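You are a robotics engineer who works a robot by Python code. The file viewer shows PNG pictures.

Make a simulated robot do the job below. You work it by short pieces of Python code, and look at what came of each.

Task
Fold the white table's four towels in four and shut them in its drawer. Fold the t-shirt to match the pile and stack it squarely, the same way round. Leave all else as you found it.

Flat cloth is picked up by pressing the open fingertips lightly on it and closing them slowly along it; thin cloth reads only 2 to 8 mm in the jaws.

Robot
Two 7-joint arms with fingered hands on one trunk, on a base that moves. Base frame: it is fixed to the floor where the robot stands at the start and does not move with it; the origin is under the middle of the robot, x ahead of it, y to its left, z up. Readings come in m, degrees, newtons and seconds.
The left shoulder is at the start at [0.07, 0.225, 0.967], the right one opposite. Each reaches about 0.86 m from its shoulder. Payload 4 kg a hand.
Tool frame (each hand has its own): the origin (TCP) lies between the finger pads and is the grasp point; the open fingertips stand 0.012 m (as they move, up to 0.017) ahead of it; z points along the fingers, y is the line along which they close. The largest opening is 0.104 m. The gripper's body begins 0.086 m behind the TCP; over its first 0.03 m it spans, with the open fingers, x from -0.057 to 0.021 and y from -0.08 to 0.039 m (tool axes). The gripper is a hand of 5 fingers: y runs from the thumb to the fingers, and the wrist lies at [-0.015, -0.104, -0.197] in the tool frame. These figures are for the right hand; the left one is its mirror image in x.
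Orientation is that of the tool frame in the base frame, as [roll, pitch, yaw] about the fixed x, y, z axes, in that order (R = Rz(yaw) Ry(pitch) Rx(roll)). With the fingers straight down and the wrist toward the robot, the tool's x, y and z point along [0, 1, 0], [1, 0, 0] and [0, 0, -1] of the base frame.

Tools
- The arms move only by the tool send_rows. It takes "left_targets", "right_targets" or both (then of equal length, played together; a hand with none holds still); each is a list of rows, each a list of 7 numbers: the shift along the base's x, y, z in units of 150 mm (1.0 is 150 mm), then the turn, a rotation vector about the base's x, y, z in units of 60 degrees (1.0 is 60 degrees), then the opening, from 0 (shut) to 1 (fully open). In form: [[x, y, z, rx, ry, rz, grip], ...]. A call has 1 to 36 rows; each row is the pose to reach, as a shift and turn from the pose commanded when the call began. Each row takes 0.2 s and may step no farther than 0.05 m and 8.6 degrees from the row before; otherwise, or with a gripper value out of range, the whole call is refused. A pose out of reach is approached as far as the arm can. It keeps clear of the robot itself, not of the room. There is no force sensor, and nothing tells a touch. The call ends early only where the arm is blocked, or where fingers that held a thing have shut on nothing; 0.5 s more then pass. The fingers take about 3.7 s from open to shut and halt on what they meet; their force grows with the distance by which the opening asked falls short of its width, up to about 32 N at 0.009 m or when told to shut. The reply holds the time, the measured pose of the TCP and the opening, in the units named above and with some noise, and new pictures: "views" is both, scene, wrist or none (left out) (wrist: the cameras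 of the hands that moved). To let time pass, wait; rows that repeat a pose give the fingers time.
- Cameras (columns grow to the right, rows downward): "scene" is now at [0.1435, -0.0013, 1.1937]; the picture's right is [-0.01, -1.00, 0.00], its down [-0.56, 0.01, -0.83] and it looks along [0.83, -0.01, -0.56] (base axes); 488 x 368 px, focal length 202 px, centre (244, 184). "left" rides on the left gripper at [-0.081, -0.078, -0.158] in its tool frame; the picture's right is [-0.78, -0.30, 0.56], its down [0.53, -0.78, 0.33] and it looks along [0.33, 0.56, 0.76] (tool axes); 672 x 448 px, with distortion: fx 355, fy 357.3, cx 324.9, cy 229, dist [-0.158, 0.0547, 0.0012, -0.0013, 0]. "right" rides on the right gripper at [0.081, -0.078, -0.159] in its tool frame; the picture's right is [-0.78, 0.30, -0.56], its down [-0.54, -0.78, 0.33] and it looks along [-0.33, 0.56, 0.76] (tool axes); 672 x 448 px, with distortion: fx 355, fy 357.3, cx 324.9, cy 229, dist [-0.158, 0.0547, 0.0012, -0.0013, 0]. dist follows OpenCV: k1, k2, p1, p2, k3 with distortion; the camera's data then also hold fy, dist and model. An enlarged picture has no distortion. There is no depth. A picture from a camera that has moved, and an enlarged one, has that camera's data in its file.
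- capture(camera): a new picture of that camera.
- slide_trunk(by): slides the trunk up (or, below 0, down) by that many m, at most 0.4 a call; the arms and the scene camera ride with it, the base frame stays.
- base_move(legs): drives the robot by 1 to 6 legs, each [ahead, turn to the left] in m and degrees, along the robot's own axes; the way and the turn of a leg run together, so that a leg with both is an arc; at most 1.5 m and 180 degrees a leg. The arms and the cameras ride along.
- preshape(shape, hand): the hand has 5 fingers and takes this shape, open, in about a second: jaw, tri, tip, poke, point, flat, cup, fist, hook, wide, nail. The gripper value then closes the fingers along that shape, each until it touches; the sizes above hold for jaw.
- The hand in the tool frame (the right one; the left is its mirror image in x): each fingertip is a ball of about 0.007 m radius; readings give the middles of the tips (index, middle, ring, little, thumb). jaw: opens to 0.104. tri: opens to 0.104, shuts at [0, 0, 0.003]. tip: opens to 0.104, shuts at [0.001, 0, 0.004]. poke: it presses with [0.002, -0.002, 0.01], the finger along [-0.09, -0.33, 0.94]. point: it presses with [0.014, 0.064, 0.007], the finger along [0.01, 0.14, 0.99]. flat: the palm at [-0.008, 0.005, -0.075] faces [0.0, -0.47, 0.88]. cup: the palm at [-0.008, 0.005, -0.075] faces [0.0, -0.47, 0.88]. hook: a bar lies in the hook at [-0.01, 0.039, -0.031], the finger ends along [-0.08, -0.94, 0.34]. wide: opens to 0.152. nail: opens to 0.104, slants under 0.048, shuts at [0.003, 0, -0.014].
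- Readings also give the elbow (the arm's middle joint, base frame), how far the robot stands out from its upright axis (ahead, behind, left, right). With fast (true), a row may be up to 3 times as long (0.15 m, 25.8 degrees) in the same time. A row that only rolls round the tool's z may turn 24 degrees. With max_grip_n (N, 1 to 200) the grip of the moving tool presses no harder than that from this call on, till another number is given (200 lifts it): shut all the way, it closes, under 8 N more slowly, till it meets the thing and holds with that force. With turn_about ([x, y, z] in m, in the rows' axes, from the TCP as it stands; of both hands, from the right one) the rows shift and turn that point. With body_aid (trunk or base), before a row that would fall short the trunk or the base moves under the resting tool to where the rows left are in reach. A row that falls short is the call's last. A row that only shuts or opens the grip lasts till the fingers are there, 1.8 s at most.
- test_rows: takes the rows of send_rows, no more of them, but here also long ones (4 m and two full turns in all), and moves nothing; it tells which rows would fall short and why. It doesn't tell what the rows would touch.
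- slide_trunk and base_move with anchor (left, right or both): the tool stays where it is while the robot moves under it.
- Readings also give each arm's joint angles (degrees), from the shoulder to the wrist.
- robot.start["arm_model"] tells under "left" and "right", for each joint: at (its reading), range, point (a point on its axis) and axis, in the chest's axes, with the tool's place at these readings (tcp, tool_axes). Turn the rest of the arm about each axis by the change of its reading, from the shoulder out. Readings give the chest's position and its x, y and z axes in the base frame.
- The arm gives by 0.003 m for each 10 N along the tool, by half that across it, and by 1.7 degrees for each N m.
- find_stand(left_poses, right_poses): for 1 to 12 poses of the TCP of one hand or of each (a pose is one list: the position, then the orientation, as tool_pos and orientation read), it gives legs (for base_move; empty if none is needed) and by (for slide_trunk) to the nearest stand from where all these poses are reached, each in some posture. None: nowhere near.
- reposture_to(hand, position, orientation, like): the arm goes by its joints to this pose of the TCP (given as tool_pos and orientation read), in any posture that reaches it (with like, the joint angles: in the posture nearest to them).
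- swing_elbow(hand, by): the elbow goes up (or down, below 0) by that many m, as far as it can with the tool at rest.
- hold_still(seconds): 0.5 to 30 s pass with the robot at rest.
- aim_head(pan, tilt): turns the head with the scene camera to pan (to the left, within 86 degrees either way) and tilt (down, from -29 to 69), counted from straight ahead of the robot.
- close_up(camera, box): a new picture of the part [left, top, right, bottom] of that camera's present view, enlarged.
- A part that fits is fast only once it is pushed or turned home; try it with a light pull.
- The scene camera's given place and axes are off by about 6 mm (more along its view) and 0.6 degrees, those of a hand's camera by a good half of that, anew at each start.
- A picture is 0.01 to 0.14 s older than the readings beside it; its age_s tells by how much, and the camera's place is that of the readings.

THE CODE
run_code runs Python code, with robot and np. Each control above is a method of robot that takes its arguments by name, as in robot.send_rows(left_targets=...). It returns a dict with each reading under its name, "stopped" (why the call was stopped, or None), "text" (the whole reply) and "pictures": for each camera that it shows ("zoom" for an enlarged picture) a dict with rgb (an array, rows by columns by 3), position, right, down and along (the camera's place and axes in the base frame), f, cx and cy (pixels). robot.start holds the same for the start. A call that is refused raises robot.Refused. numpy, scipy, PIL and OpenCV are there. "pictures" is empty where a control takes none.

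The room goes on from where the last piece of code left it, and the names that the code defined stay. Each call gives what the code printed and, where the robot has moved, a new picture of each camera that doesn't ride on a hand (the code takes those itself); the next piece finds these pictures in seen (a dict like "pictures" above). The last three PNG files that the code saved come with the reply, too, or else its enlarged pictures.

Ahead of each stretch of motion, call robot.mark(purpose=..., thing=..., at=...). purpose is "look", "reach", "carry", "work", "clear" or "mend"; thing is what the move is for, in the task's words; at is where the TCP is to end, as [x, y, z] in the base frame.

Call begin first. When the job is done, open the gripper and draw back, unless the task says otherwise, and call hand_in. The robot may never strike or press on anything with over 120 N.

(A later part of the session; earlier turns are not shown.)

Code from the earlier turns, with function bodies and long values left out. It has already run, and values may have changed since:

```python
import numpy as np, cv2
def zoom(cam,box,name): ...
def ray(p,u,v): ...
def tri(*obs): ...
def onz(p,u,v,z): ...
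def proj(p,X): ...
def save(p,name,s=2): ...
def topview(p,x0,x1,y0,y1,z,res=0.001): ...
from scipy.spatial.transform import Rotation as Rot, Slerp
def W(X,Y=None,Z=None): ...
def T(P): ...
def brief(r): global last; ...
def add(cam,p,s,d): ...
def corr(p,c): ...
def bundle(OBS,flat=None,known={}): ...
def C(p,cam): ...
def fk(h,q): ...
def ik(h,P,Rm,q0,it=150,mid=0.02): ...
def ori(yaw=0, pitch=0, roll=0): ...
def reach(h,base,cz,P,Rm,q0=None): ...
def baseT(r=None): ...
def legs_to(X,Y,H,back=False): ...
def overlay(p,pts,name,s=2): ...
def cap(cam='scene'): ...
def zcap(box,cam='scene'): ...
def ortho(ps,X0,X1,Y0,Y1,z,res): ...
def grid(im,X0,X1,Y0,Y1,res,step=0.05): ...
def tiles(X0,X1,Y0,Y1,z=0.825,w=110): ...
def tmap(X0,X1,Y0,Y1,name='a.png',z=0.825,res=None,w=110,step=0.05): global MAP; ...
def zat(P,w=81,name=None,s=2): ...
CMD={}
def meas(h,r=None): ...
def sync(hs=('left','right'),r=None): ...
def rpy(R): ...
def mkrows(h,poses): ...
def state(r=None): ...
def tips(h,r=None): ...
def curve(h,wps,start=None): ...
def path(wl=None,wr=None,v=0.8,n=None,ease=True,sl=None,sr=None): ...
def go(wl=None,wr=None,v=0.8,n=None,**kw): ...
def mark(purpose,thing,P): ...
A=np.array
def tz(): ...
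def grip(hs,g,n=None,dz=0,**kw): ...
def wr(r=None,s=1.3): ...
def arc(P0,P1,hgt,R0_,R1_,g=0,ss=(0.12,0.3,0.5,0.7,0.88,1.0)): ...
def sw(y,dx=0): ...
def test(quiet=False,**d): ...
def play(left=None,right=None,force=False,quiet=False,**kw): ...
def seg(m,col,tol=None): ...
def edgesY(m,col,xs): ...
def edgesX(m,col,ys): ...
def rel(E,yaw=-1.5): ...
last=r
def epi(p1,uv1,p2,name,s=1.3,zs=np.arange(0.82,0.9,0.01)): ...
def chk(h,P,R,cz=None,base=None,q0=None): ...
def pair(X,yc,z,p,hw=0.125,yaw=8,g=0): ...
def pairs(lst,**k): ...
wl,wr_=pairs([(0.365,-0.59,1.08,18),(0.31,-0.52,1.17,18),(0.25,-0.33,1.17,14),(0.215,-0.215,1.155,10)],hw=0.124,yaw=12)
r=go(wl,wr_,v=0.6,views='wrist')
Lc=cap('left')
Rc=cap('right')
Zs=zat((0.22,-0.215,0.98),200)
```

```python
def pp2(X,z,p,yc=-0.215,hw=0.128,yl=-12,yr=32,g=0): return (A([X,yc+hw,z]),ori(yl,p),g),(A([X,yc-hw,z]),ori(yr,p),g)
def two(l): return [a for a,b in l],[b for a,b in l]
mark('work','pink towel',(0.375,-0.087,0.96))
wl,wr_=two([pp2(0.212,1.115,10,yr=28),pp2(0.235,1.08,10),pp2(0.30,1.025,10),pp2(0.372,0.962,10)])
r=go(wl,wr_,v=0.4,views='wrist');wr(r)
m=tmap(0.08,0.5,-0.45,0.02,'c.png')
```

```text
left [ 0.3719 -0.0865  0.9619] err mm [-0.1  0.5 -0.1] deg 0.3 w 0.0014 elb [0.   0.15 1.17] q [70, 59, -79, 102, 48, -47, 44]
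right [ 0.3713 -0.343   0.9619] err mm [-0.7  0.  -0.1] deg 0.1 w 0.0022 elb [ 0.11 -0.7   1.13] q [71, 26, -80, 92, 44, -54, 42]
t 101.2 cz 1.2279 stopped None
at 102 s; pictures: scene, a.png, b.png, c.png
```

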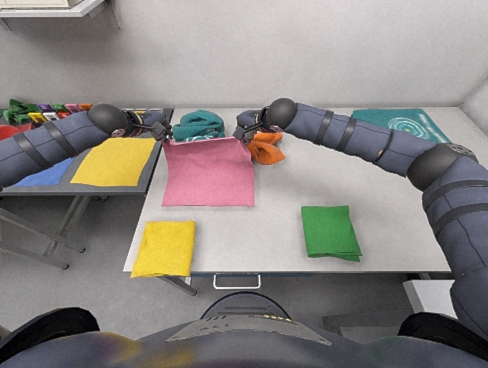

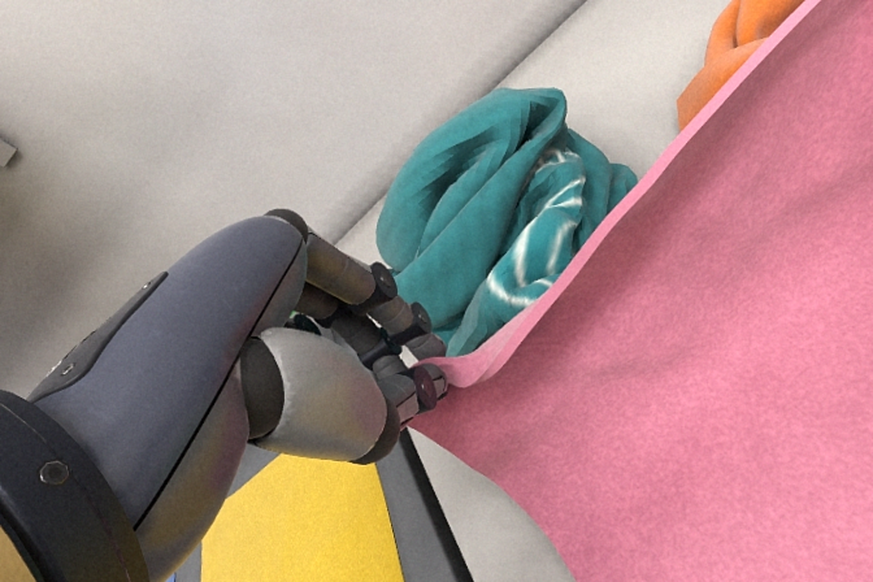

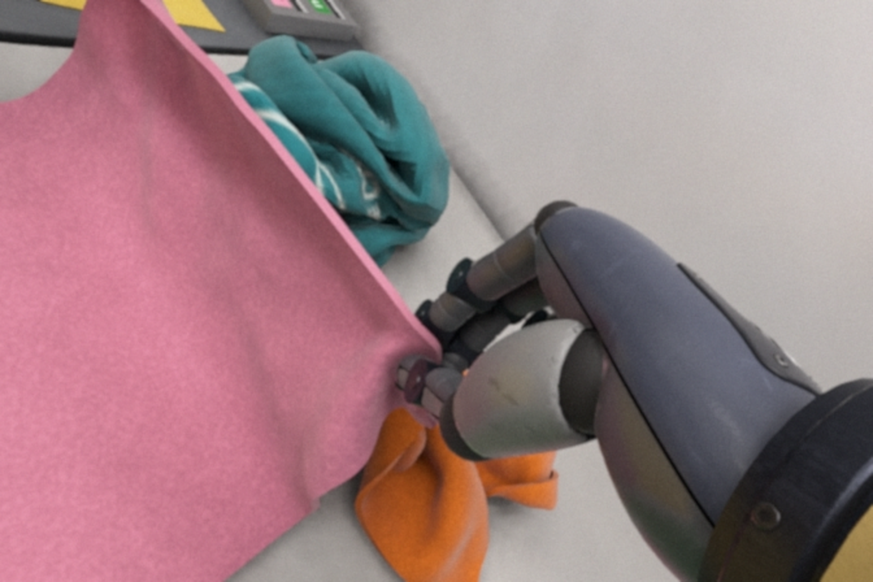

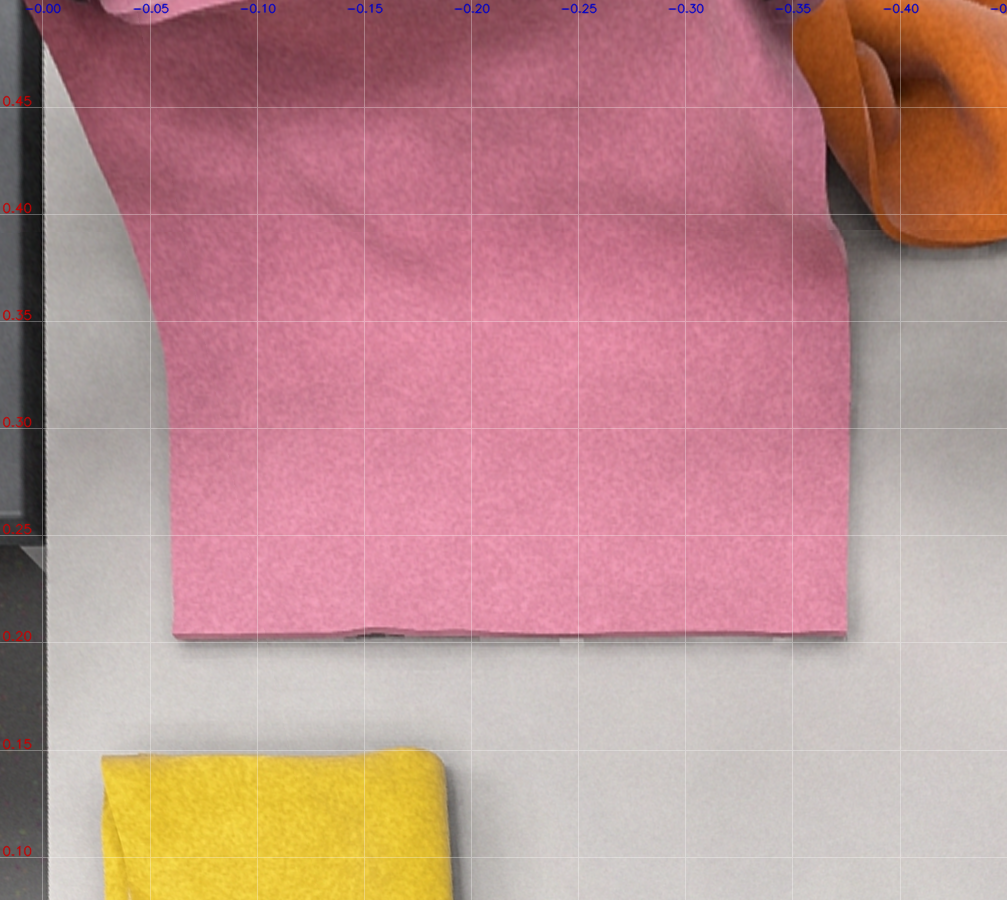

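```python
mark('work','pink towel',(0.232,-0.088,0.852))
k=dict(yc=-0.217,hw=0.129,yl=-8)
wl,wr_=two([pp2(0.35,0.948,12,**k),pp2(0.30,0.92,16,yr=28,**k),pp2(0.258,0.885,20,yr=24,**k),pp2(0.234,0.852,22,yr=20,**k)])
r=go(wl,wr_,v=0.4,views='wrist');wr(r)
m=tmap(0.12,0.42,-0.42,-0.02,'c.png',z=0.83)
```

```text
left [ 0.2339 -0.0879  0.8521] err mm [-0.1  0.1  0.1] deg 0.4 w 0.0014 elb [-0.09  0.18  1.13] q [37, 71, -79, 122, -15, -45, 92]
right [ 0.2326 -0.3455  0.8525] err mm [-1.4  0.5  0.5] deg 0.1 w 0.0021 elb [ 0.02 -0.72  1.01] q [43, 30, -85, 115, -11, -66, 76]
t 104.0 cz 1.2283 stopped None
at 104 s; pictures: scene, a.png, b.png, c.png
```

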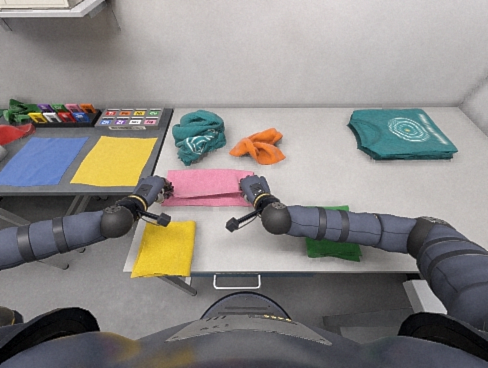

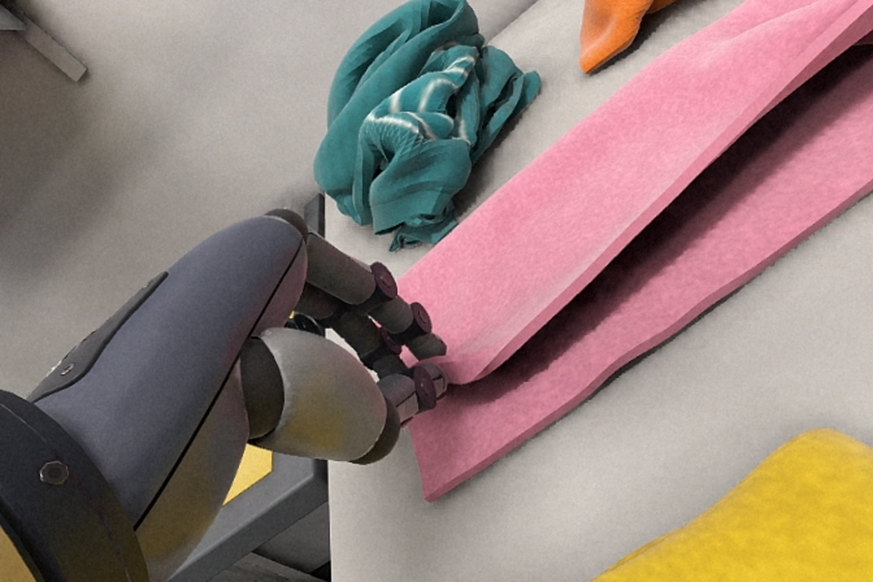

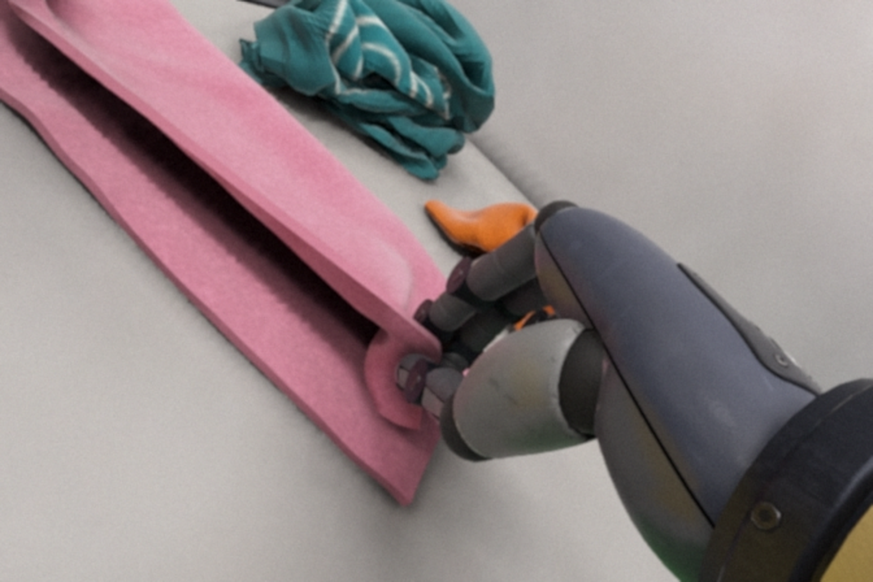

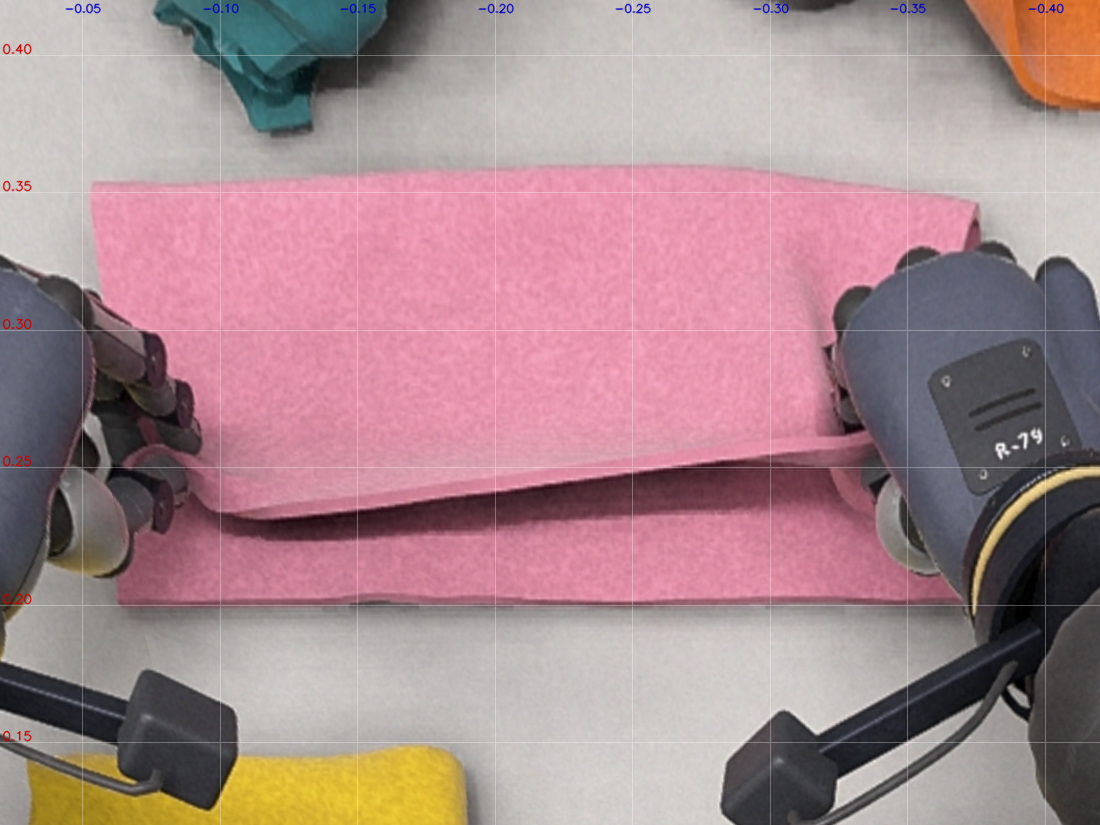

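```python
l,r_=pp2(0.222,0.850,20,yr=20,**k);r_=(r_[0]+[0.002,0,0],r_[1],0)
r=go([l],[r_],n=2,quiet=True)
mark('clear','pink towel',(0.21,-0.087,0.9))
EL=l[0];ER=r_[0]
r=go([(EL+[0,0,0.003],ori(-8,14),0.12),(EL+[-0.008,0,0.008],ori(-8,6),0.36)],[(ER+[0,0,0.003],ori(20,14),0.12),(ER+[-0.008,0,0.008],ori(20,6),0.36)],n=5,quiet=True)
r=go([(EL+[-0.02,0.003,0.03],ori(-8,3),0.36),(EL+[-0.01,0.03,0.08],ori(-5,0),0.36),(A([0.24,0.08,1.0]),ori(0,0),0.3)],[(ER+[-0.02,-0.003,0.03],ori(22,3),0.36),(ER+[0.0,-0.015,0.06],ori(45,3),0.34),(A([0.272,-0.375,0.885]),ori(90,8),0.3)],v=0.9,views='wrist');wr(r)
m=tmap(0.12,0.42,-0.42,-0.02,'c.png',z=0.828);edgesY(m,'p',[0.22,0.25,0.28,0.31,0.34])
```

```text
left [0.2405 0.08   0.9997] err mm [ 0.5  0.  -0.3] deg 0.3 w 0.0325 elb [-0.15  0.21  1.23] q [63, 90, -68, 114, 69, -52, 32]
right [ 0.2712 -0.3745  0.8852] err mm [-0.8  0.5  0.2] deg 0.1 w 0.0325 elb [ 0.08 -0.74  1.1 ] q [63, 33, -78, 86, 102, -52, -51]
t 109.5 cz 1.2272 stopped None
X 0.22 Y -0.0589 .. -0.3778
X 0.25 Y -0.0604 .. -0.3775
X 0.28 Y -0.0604 .. -0.3778
X 0.31 Y -0.0567 .. -0.3775
X 0.34 Y -0.0513 .. -0.3756
at 110 s; pictures: scene, a.png, b.png, c.png
```

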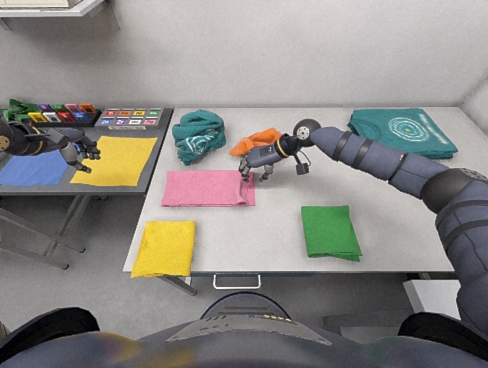

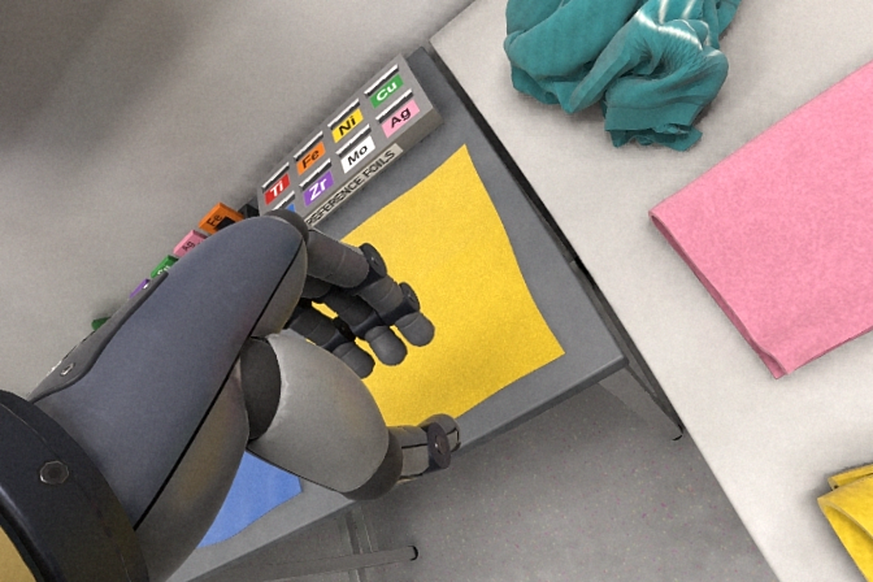

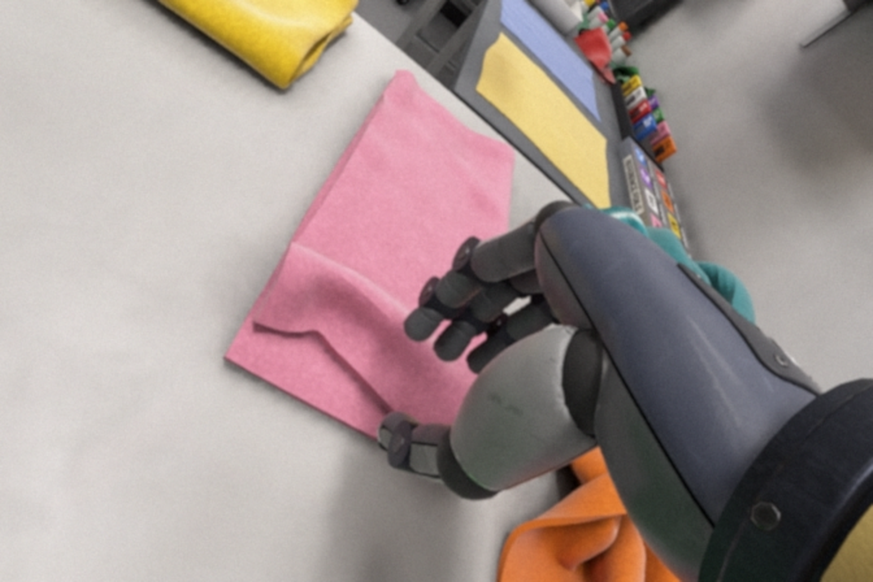

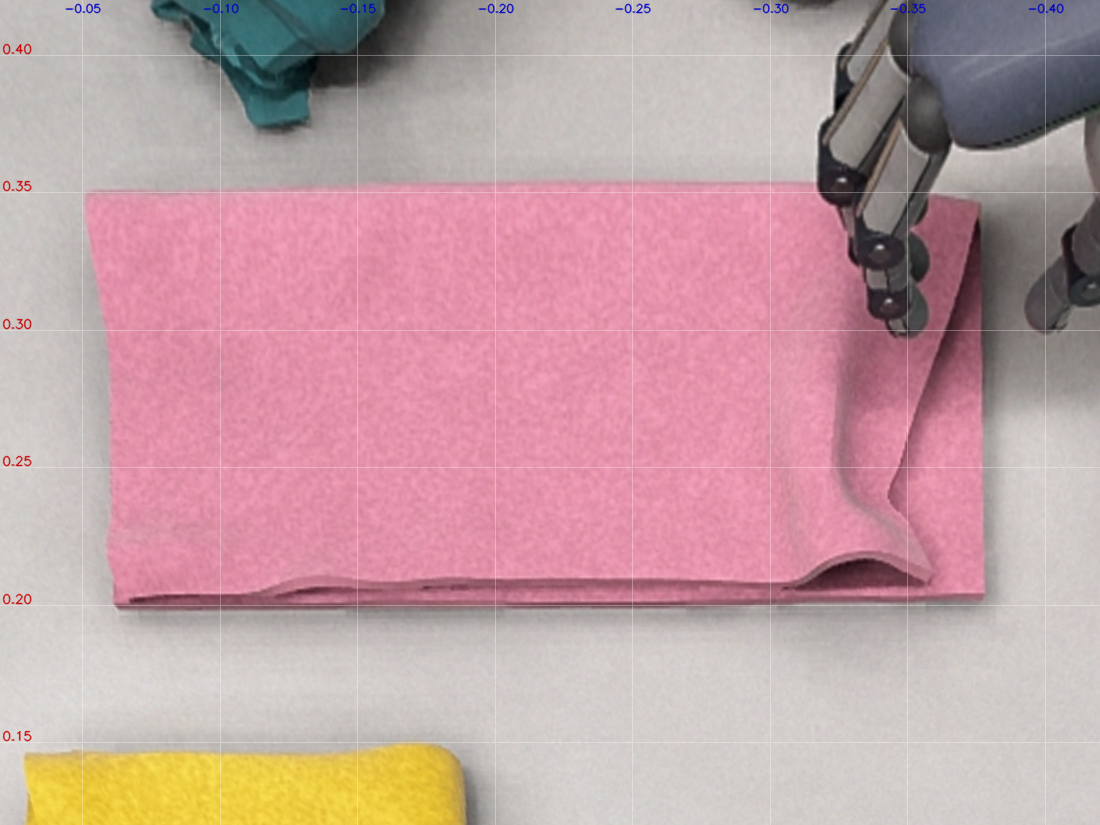

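```python
mark('work','pink towel',(0.238,-0.37,0.85))
Rs=ori(90,20)
r=go(None,[(A([0.245,-0.30,0.882]),Rs,0.3),(A([0.232,-0.272,0.86]),Rs,0.3),(A([0.232,-0.276,0.8505]),Rs,0.3)],v=0.7,quiet=True)
r=go(None,[(A([0.234,-0.33,0.8500]),Rs,0.3),(A([0.238,-0.365,0.8500]),Rs,0.3),(A([0.255,-0.385,0.868]),ori(90,14),0.3)],n=10,views='wrist');wr(r)
m=tmap(0.12,0.42,-0.45,-0.02,'c.png',z=0.828);edgesY(m,'p',[0.22,0.25,0.28,0.31,0.34])
```

```text
left [0.2406 0.0801 0.9993] err mm [ 0.6  0.1 -0.7] deg 0.3 w 0.0325 elb [-0.15  0.21  1.23] q [63, 90, -68, 114, 69, -52, 32]
right [ 0.2542 -0.3849  0.8682] err mm [-0.8  0.1  0.2] deg 0.1 w 0.0326 elb [ 0.05 -0.75  1.08] q [57, 37, -75, 88, 106, -49, -60]
t 113.2 cz 1.2274 stopped None
X 0.22 Y -0.1298 .. -0.4473
X 0.25 Y -0.1255 .. -0.4430
X 0.28 Y -0.1197 .. -0.4391
X 0.31 Y -0.1119 .. -0.4301
X 0.34 Y -0.2463 .. -0.3370
at 113 s; pictures: scene, b.png, c.png
```

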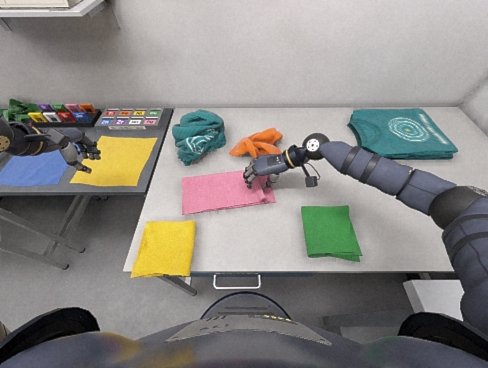

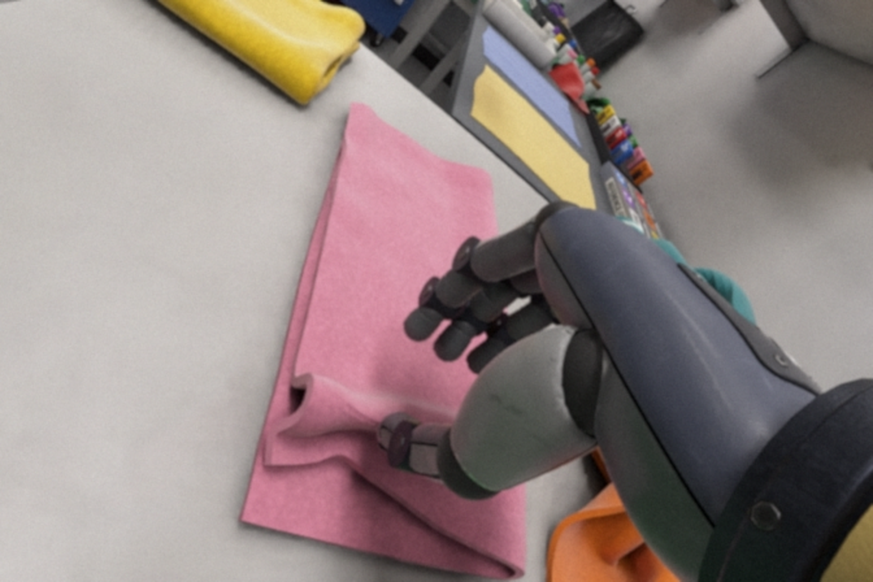

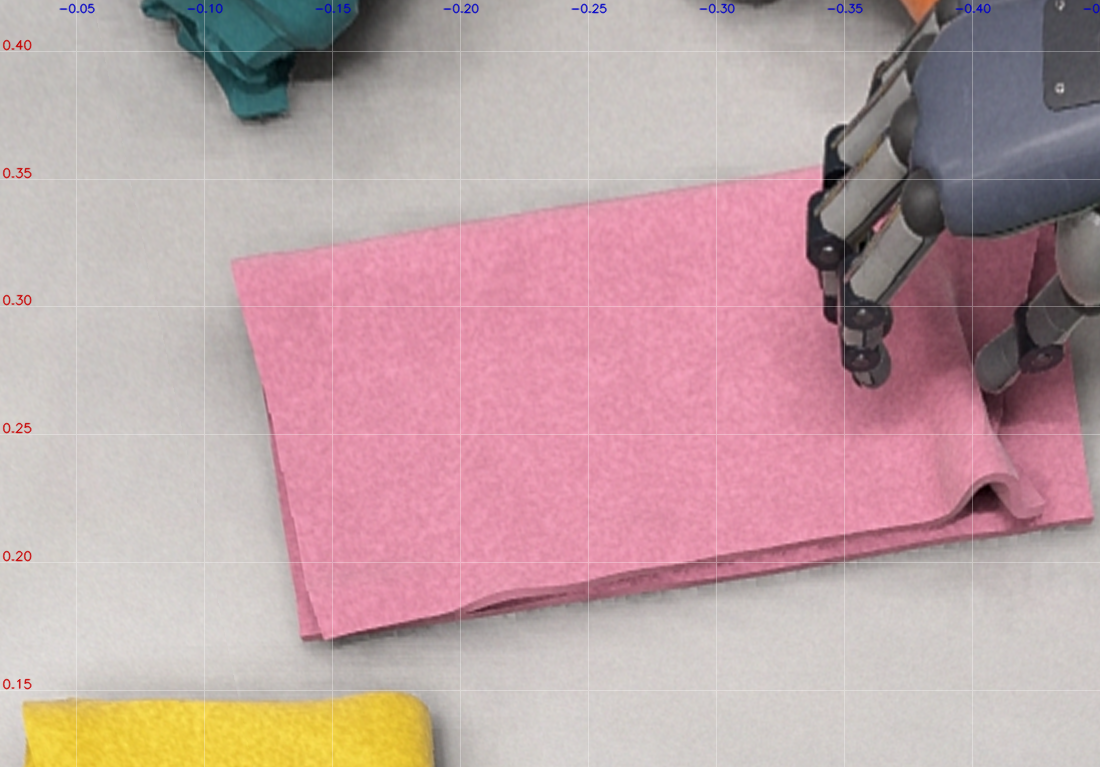

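```python
d=A([np.cos(np.radians(98.5)),np.sin(np.radians(98.5)),0])
P=A([0.286,-0.4365,0.8345])+0.0165*d;Rg=ori(98.5,11);mark('reach','pink towel',P)
r=go(None,[(A([0.268,-0.40,0.878]),ori(94,12),0.33),(P+[0,0,0.022],Rg,0.33),(P,Rg,0.33)],v=0.6,views='wrist');save(r['pictures']['right'],'a.png',1.3)
r=grip(['right'],0,n=6,dz=0.0005,views='wrist');wr(r)
m=tmap(0.12,0.42,-0.5,-0.07,'c.png',z=0.828);edgesY(m,'p',[0.19,0.22,0.25,0.28,0.31])
```

```text
left [0.2401 0.0801 0.9996] err mm [ 0.1  0.1 -0.4] deg 0.3 w 0.0325 elb [-0.15  0.21  1.23] q [63, 90, -68, 114, 69, -52, 32]
right [ 0.2829 -0.4197  0.837 ] err mm [-0.7  0.5  2.5] deg 0.2 w 0.0348 elb [ 0.07 -0.73  1.08] q [57, 32, -74, 72, 112, -61, -78]
t 114.2 cz 1.2283 stopped None
left [0.2404 0.0802 0.9993] err mm [ 0.4  0.2 -0.7] deg 0.3 w 0.0325 elb [-0.15  0.21  1.23] q [63, 90, -68, 114, 69, -52, 32]
right [ 0.2828 -0.419   0.8355] err mm [-0.8  1.1  0.5] deg 0.3 w 0.0047 elb [ 0.07 -0.73  1.08] q [57, 31, -74, 72, 112, -61, -77]
t 116.1 cz 1.2281 stopped None
X 0.19 Y -0.1552 .. -0.3225
X 0.22 Y -0.1501 .. -0.4410
X 0.25 Y -0.1458 .. -0.4527
X 0.28 Y -0.1400 .. -0.4468
X 0.31 Y -0.1325 .. -0.4504
at 117 s; pictures: scene, a.png, b.png, c.png
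```

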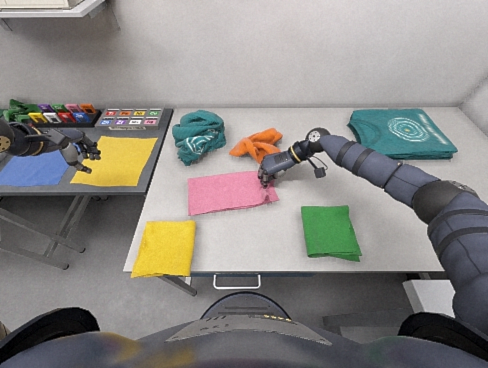

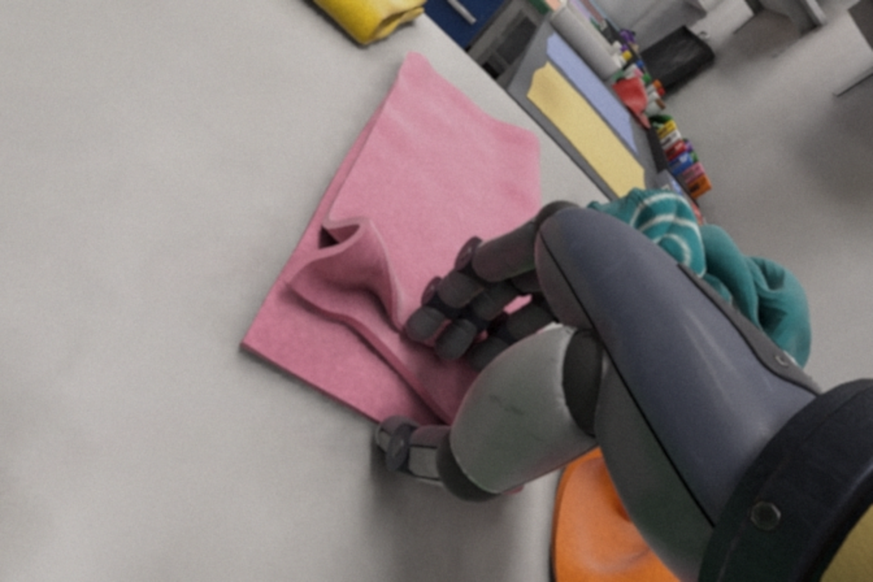

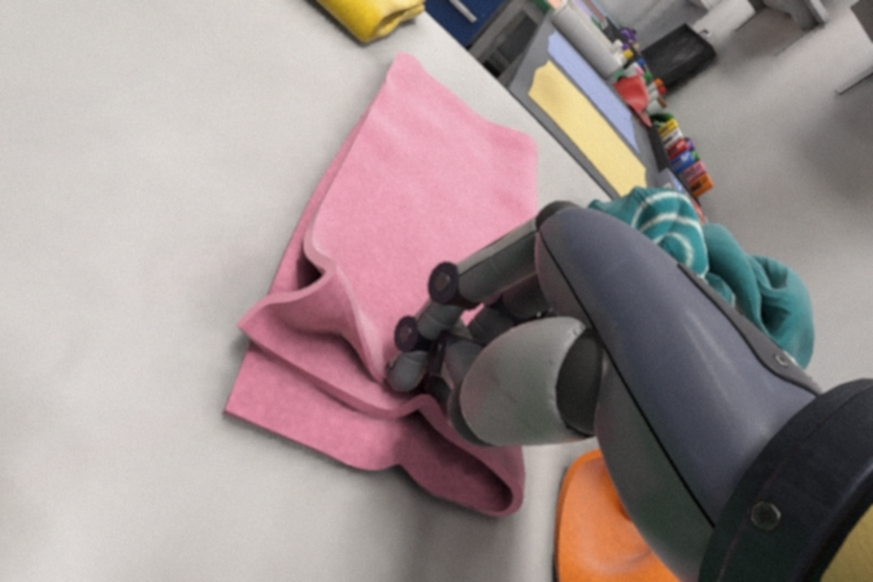

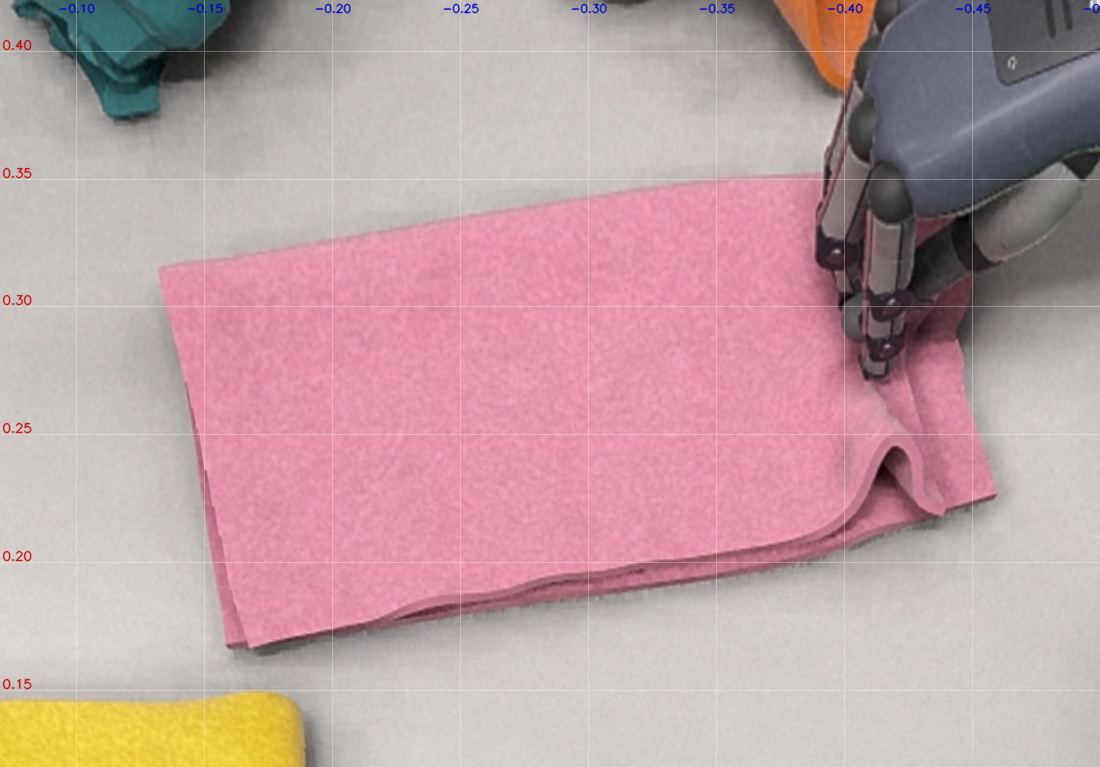

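```python
mark('mend','pink towel',P+[0,0,0.03])
r=go(None,[(P+[0,0,0.03],Rg,0)],n=4,views='wrist');wr(r);print(tips('right'))
zat(P,70,'c.png');
```

```text
STOPPED stopped in row 4 (right hand): the held thing left the tool; the commanded pose is now the measured one
time: 117.8
left_tool_pos: [0.8125, 0.4189, 0.9995]
left_orientation: [-179.9, 0.2, 106.4]
left_gripper_width: 0.0325
left_shape: jaw
left_fingertips: [[-0.0058, 0.0234, 0.0043], [0.0113, 0.0236, 0.0038], [0.0272, 0.0225, 0.0004], [0.0433, 0.0254, -0.0126], [0.0003, -0.023, 0.0031]]
left_joint angles: [62.8, 89.8, -68.5, 114.1, 69.3, -51.9, 31.7]
left_elbow: [0.4, 0.429, 1.226]
right_tool_pos: [0.9959, -0.0483, 0.8637]
right_orientation: [169.0, -0.1, -155.1]
right_gripper_width: 0.0
right_shape: jaw
right_fingertips: [[0.0071, 0.0028, 0.004], [-0.0111, -0.0057, 0.0021], [-0.0271, -0.0002, -0.
left [0.2406 0.08   0.9995] err mm [ 0.6  0.  -0.5] deg 0.3 w 0.0325 elb [-0.15  0.21  1.23] q [63, 90, -68, 114, 69, -52, 32]
right [ 0.2829 -0.4201  0.8637] err mm [0. 0. 0.] deg 0.0 w 0.0 elb [ 0.07 -0.74  1.09] q [59, 33, -74, 75, 112, -62, -74]
t 117.8 cz 1.2281 stopped stopped in row 4 (right hand): the held thing left the tool; the commanded pose is now the measured one
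OFF [] time: 117.8
left_tool_pos: [0.8125, 0.4189, 0.9995]
left_orientation: [-179.9, 0.2, 106.4]
left_gripper_width: 0.0325
left_shape: jaw
left_fingertips: [[-0.0058, 0.0234, 0.0043], [0.0113, 0.0236, 0.0038], [0.0272, 0.0225, 0.0004], [0.0433, 0.0254, -0.0126], [0.0003, -0.023, 0.0031]]
left_joint angle
left [0.2406 0.08   0.9995] err mm [ 0.6  0.  -0.5] deg 0.3 w 0.0325 elb [-0.15  0.21  1.23] q [63, 90, -68, 114, 69, -52, 32]
right [ 0.2829 -0.4201  0.8637] err mm [0. 0. 0.] deg 0.0 w 0.0 elb [ 0.07 -0.74  1.09] q [59, 33, -74, 75, 112, -62, -74]
t 117.8 cz 1.2281 stopped stopped in row 4 (right hand): the held thing left the tool; the commanded pose is now the measured one
Traceback (most recent call last):
  File "code52", line 3, in <module>
    r=go(None,[(P+[0,0,0.03],Rg,0)],n=4,views='wrist');wr(r);print(tips('right'))
  File "code13", line 63, in go
    def go(wl=None,wr=None,v=0.8,n=None,**kw): return play(**path(wl,wr,v,n),**kw)
                                                      ~~~~^^^^^^^^^^^^^^^^^^^^^^^^
  File "code25", line 17, in play
    print('OFF',bad,r['text'][:300]);state();sync(bad);raise RuntimeError('fell short')
                                                       ^^^^^^^^^^^^^^^^^^^^^^^^^^^^^^^^
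RuntimeError: fell short
at 118 s; pictures: scene
```

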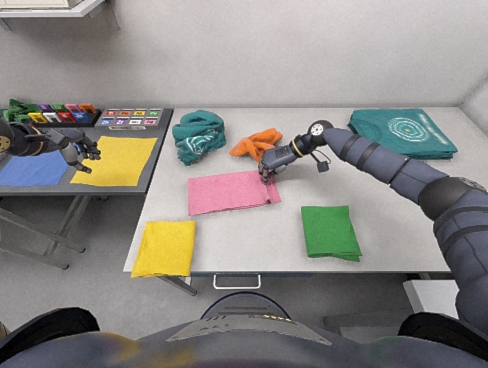

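```python
print(tips('right'));save(cap('right'),'b.png',1.3)
m=tmap(0.15,0.40,-0.52,-0.25,'c.png',z=0.828,w=81,step=0.02)
```

```text
[[ 0.2753 -0.4177  0.8603]
 [ 0.2946 -0.4237  0.8605]
 [ 0.3097 -0.4164  0.8637]
 [ 0.3263 -0.4143  0.8771]
 [ 0.2815 -0.4043  0.8725]]
at 119 s; pictures: b.png, c.png
```

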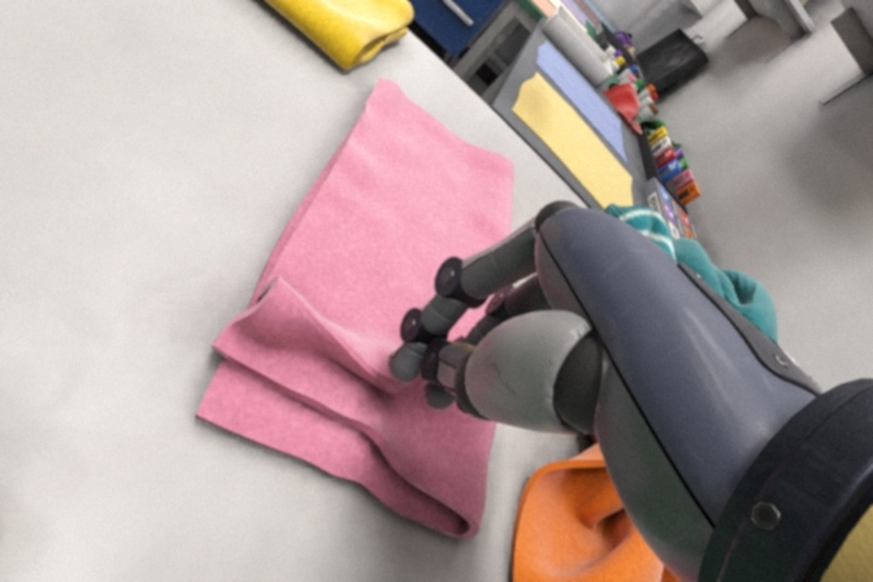

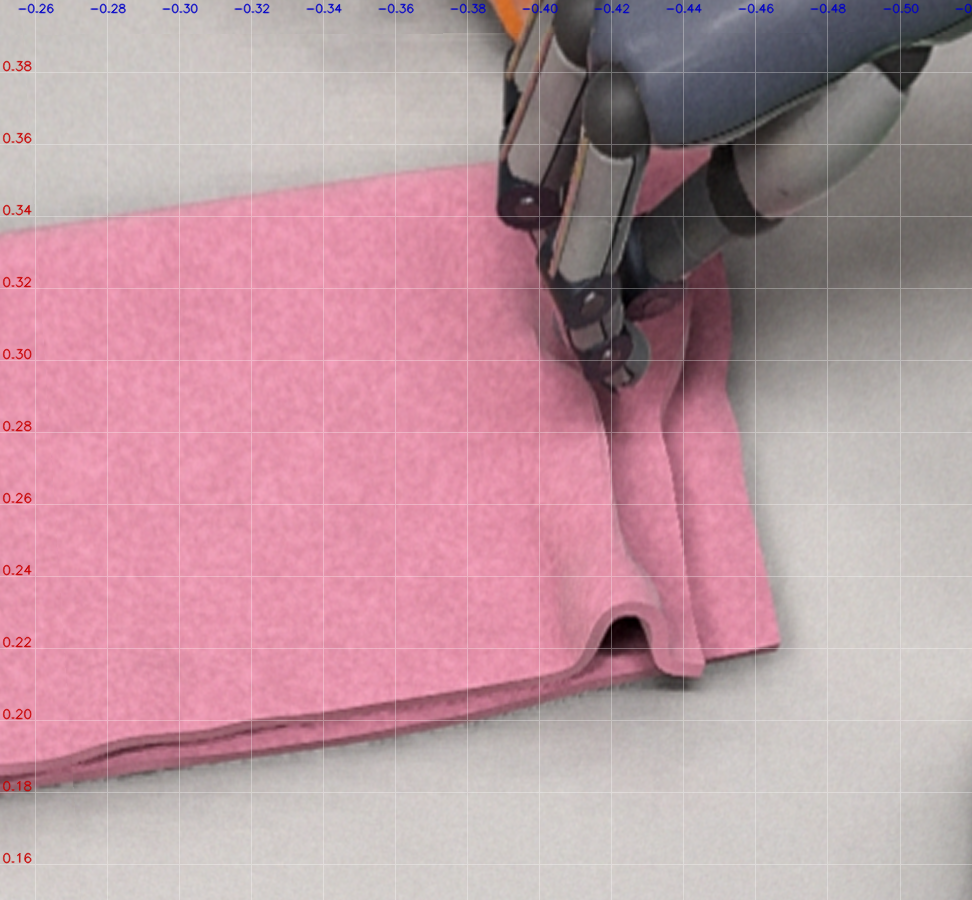

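```python
def pinch(h,P,yaw,g0,p0,p1,n=8,dz=0,**kw):
    ps=[(A(P)+[0,0,dz*(i+1)/n],ori(yaw,p0+(p1-p0)*((i+1)/n)**1.5),g0*(1-(i+1)/n)) for i in range(n)]
    return play(**{h:ps},**kw)
P=A([0.295,-0.4535,0.834])+0.0215*d;mark('mend','pink towel',P)
r=go(None,[(P+[0,0,0.03],ori(98.5,11),0.42)],n=2,quiet=True)
r=go(None,[(P,ori(98.5,11),0.42)],n=4,views='wrist');save(r['pictures']['right'],'a.png',1.3);print(tips('right')[[0,1,4]])
r=pinch('right',P,98.5,0.42,11,26,views='wrist');wr(r);print(tips('right')[[0,1,4]])
zat(P,60,'c.png');
```

```text
left [0.2399 0.08   0.9999] err mm [-0.1  0.  -0.1] deg 0.3 w 0.0325 elb [-0.15  0.21  1.23] q [63, 90, -68, 114, 69, -52, 32]
right [ 0.2918 -0.432   0.8375] err mm [-0.1  0.3  3.5] deg 0.3 w 0.0445 elb [ 0.07 -0.73  1.08] q [57, 31, -72, 69, 112, -63, -79]
t 121.2 cz 1.2283 stopped None
[[ 0.2814 -0.404   0.8394]
 [ 0.2984 -0.4017  0.8402]
 [ 0.2956 -0.4596  0.8294]]
left [0.2404 0.08   0.9995] err mm [ 0.4 -0.  -0.5] deg 0.3 w 0.0325 elb [-0.15  0.21  1.23] q [63, 90, -68, 114, 69, -52, 32]
right [ 0.2915 -0.4328  0.8351] err mm [-0.3 -0.6  1.1] deg 0.2 w 0.0078 elb [ 0.05 -0.72  1.05] q [50, 30, -63, 60, 124, -69, -94]
t 123.3 cz 1.2282 stopped None
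[[ 0.288  -0.4179  0.8381]
 [ 0.3014 -0.4152  0.8363]
 [ 0.2947 -0.4331  0.8371]]
at 123 s; pictures: scene, a.png, b.png, c.png
```

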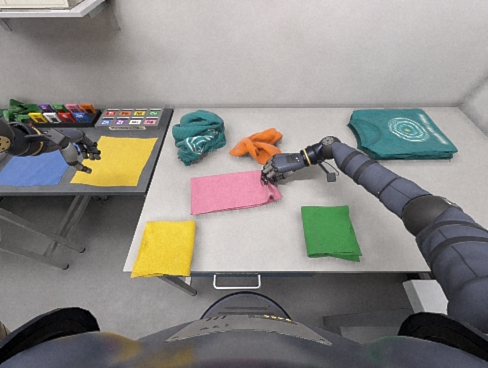

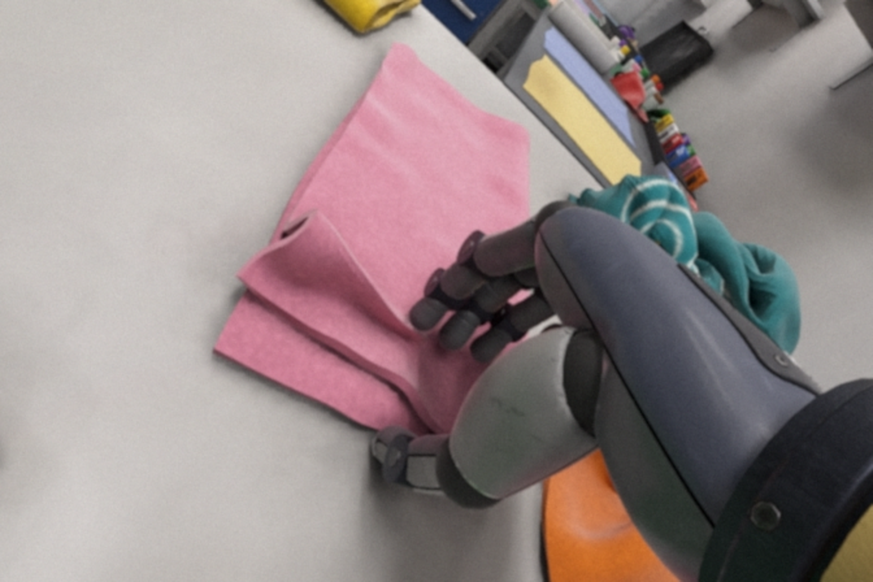

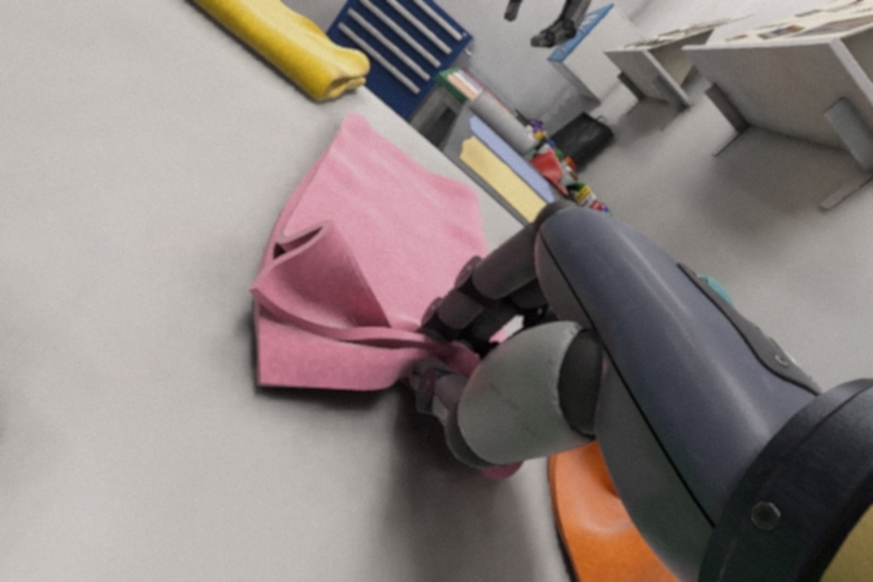

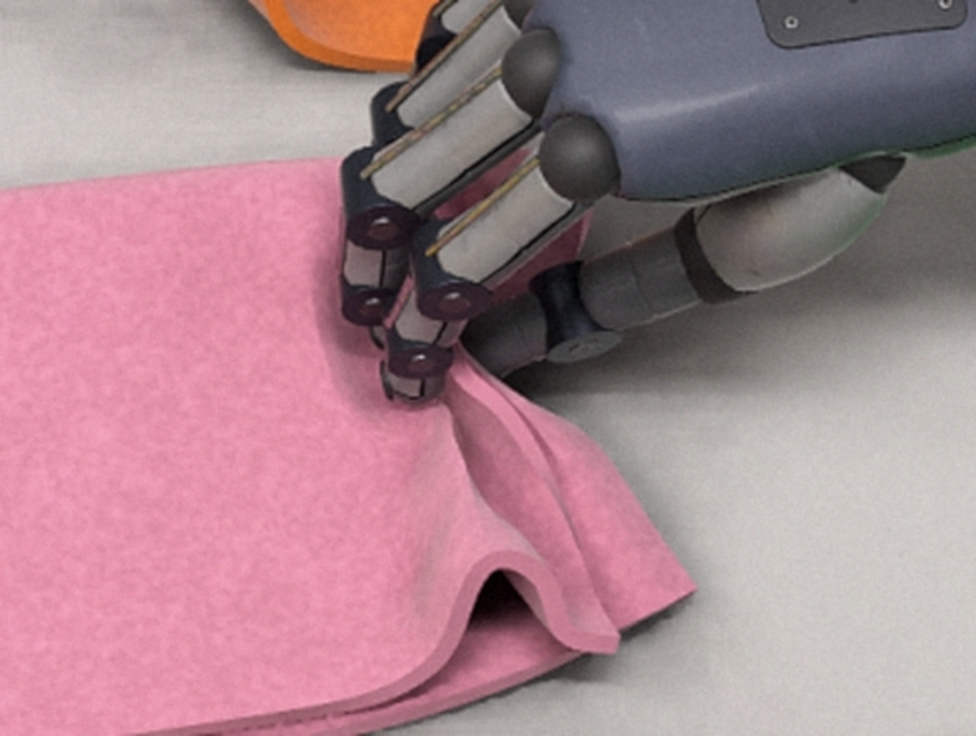

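```python
m=tmap(0.12,0.42,-0.5,-0.07,'a.png',z=0.828);edgesY(m,'p',[0.19,0.22,0.25,0.28,0.31]);edgesX(m,'p',[-0.17,-0.25,-0.33])
kk=seg(m,'p');i=np.where(kk[int((m['X1']-0.25)/m['res'])])[0];yl=m['Y1']-i[0]*m['res']
E=A([0.248,yl,0.858])-0.043*d;print(E);mark('work','pink towel',E)
pp=path(None,arc(CMD['right'][0],E,0.105,CMD['right'][1],ori(99,5)),v=0.45);print(len(pp['right']))
k=6
r=play(None,pp['right'][:k],views='wrist');wr(r);zat(CMD['right'][0]-[0,0,0.03],90,'c.png');
```

```text
X 0.19 Y -0.1630 .. -0.3245
X 0.22 Y -0.1583 .. -0.4425
X 0.25 Y -0.1544 .. -0.4683
X 0.28 Y -0.1497 .. -0.4519
X 0.31 Y -0.1431 .. -0.4316
Y -0.17 X 0.1690 .. 0.3215
Y -0.25 X 0.1796 .. 0.3340
Y -0.33 X 0.1909 .. 0.3469
[ 0.2544 -0.197   0.858 ]
15
left [0.2407 0.0804 0.9991] err mm [ 0.7  0.4 -0.9] deg 0.3 w 0.0325 elb [-0.15  0.21  1.23] q [63, 90, -68, 114, 69, -52, 32]
right [ 0.2787 -0.3527  0.9379] err mm [-0.6  1.   0.3] deg 0.3 w 0.0035 elb [ 0.09 -0.72  1.1 ] q [63, 30, -71, 80, 115, -60, -66]
t 125.0 cz 1.228 stopped None
at 126 s; pictures: scene, a.png, b.png, c.png
```

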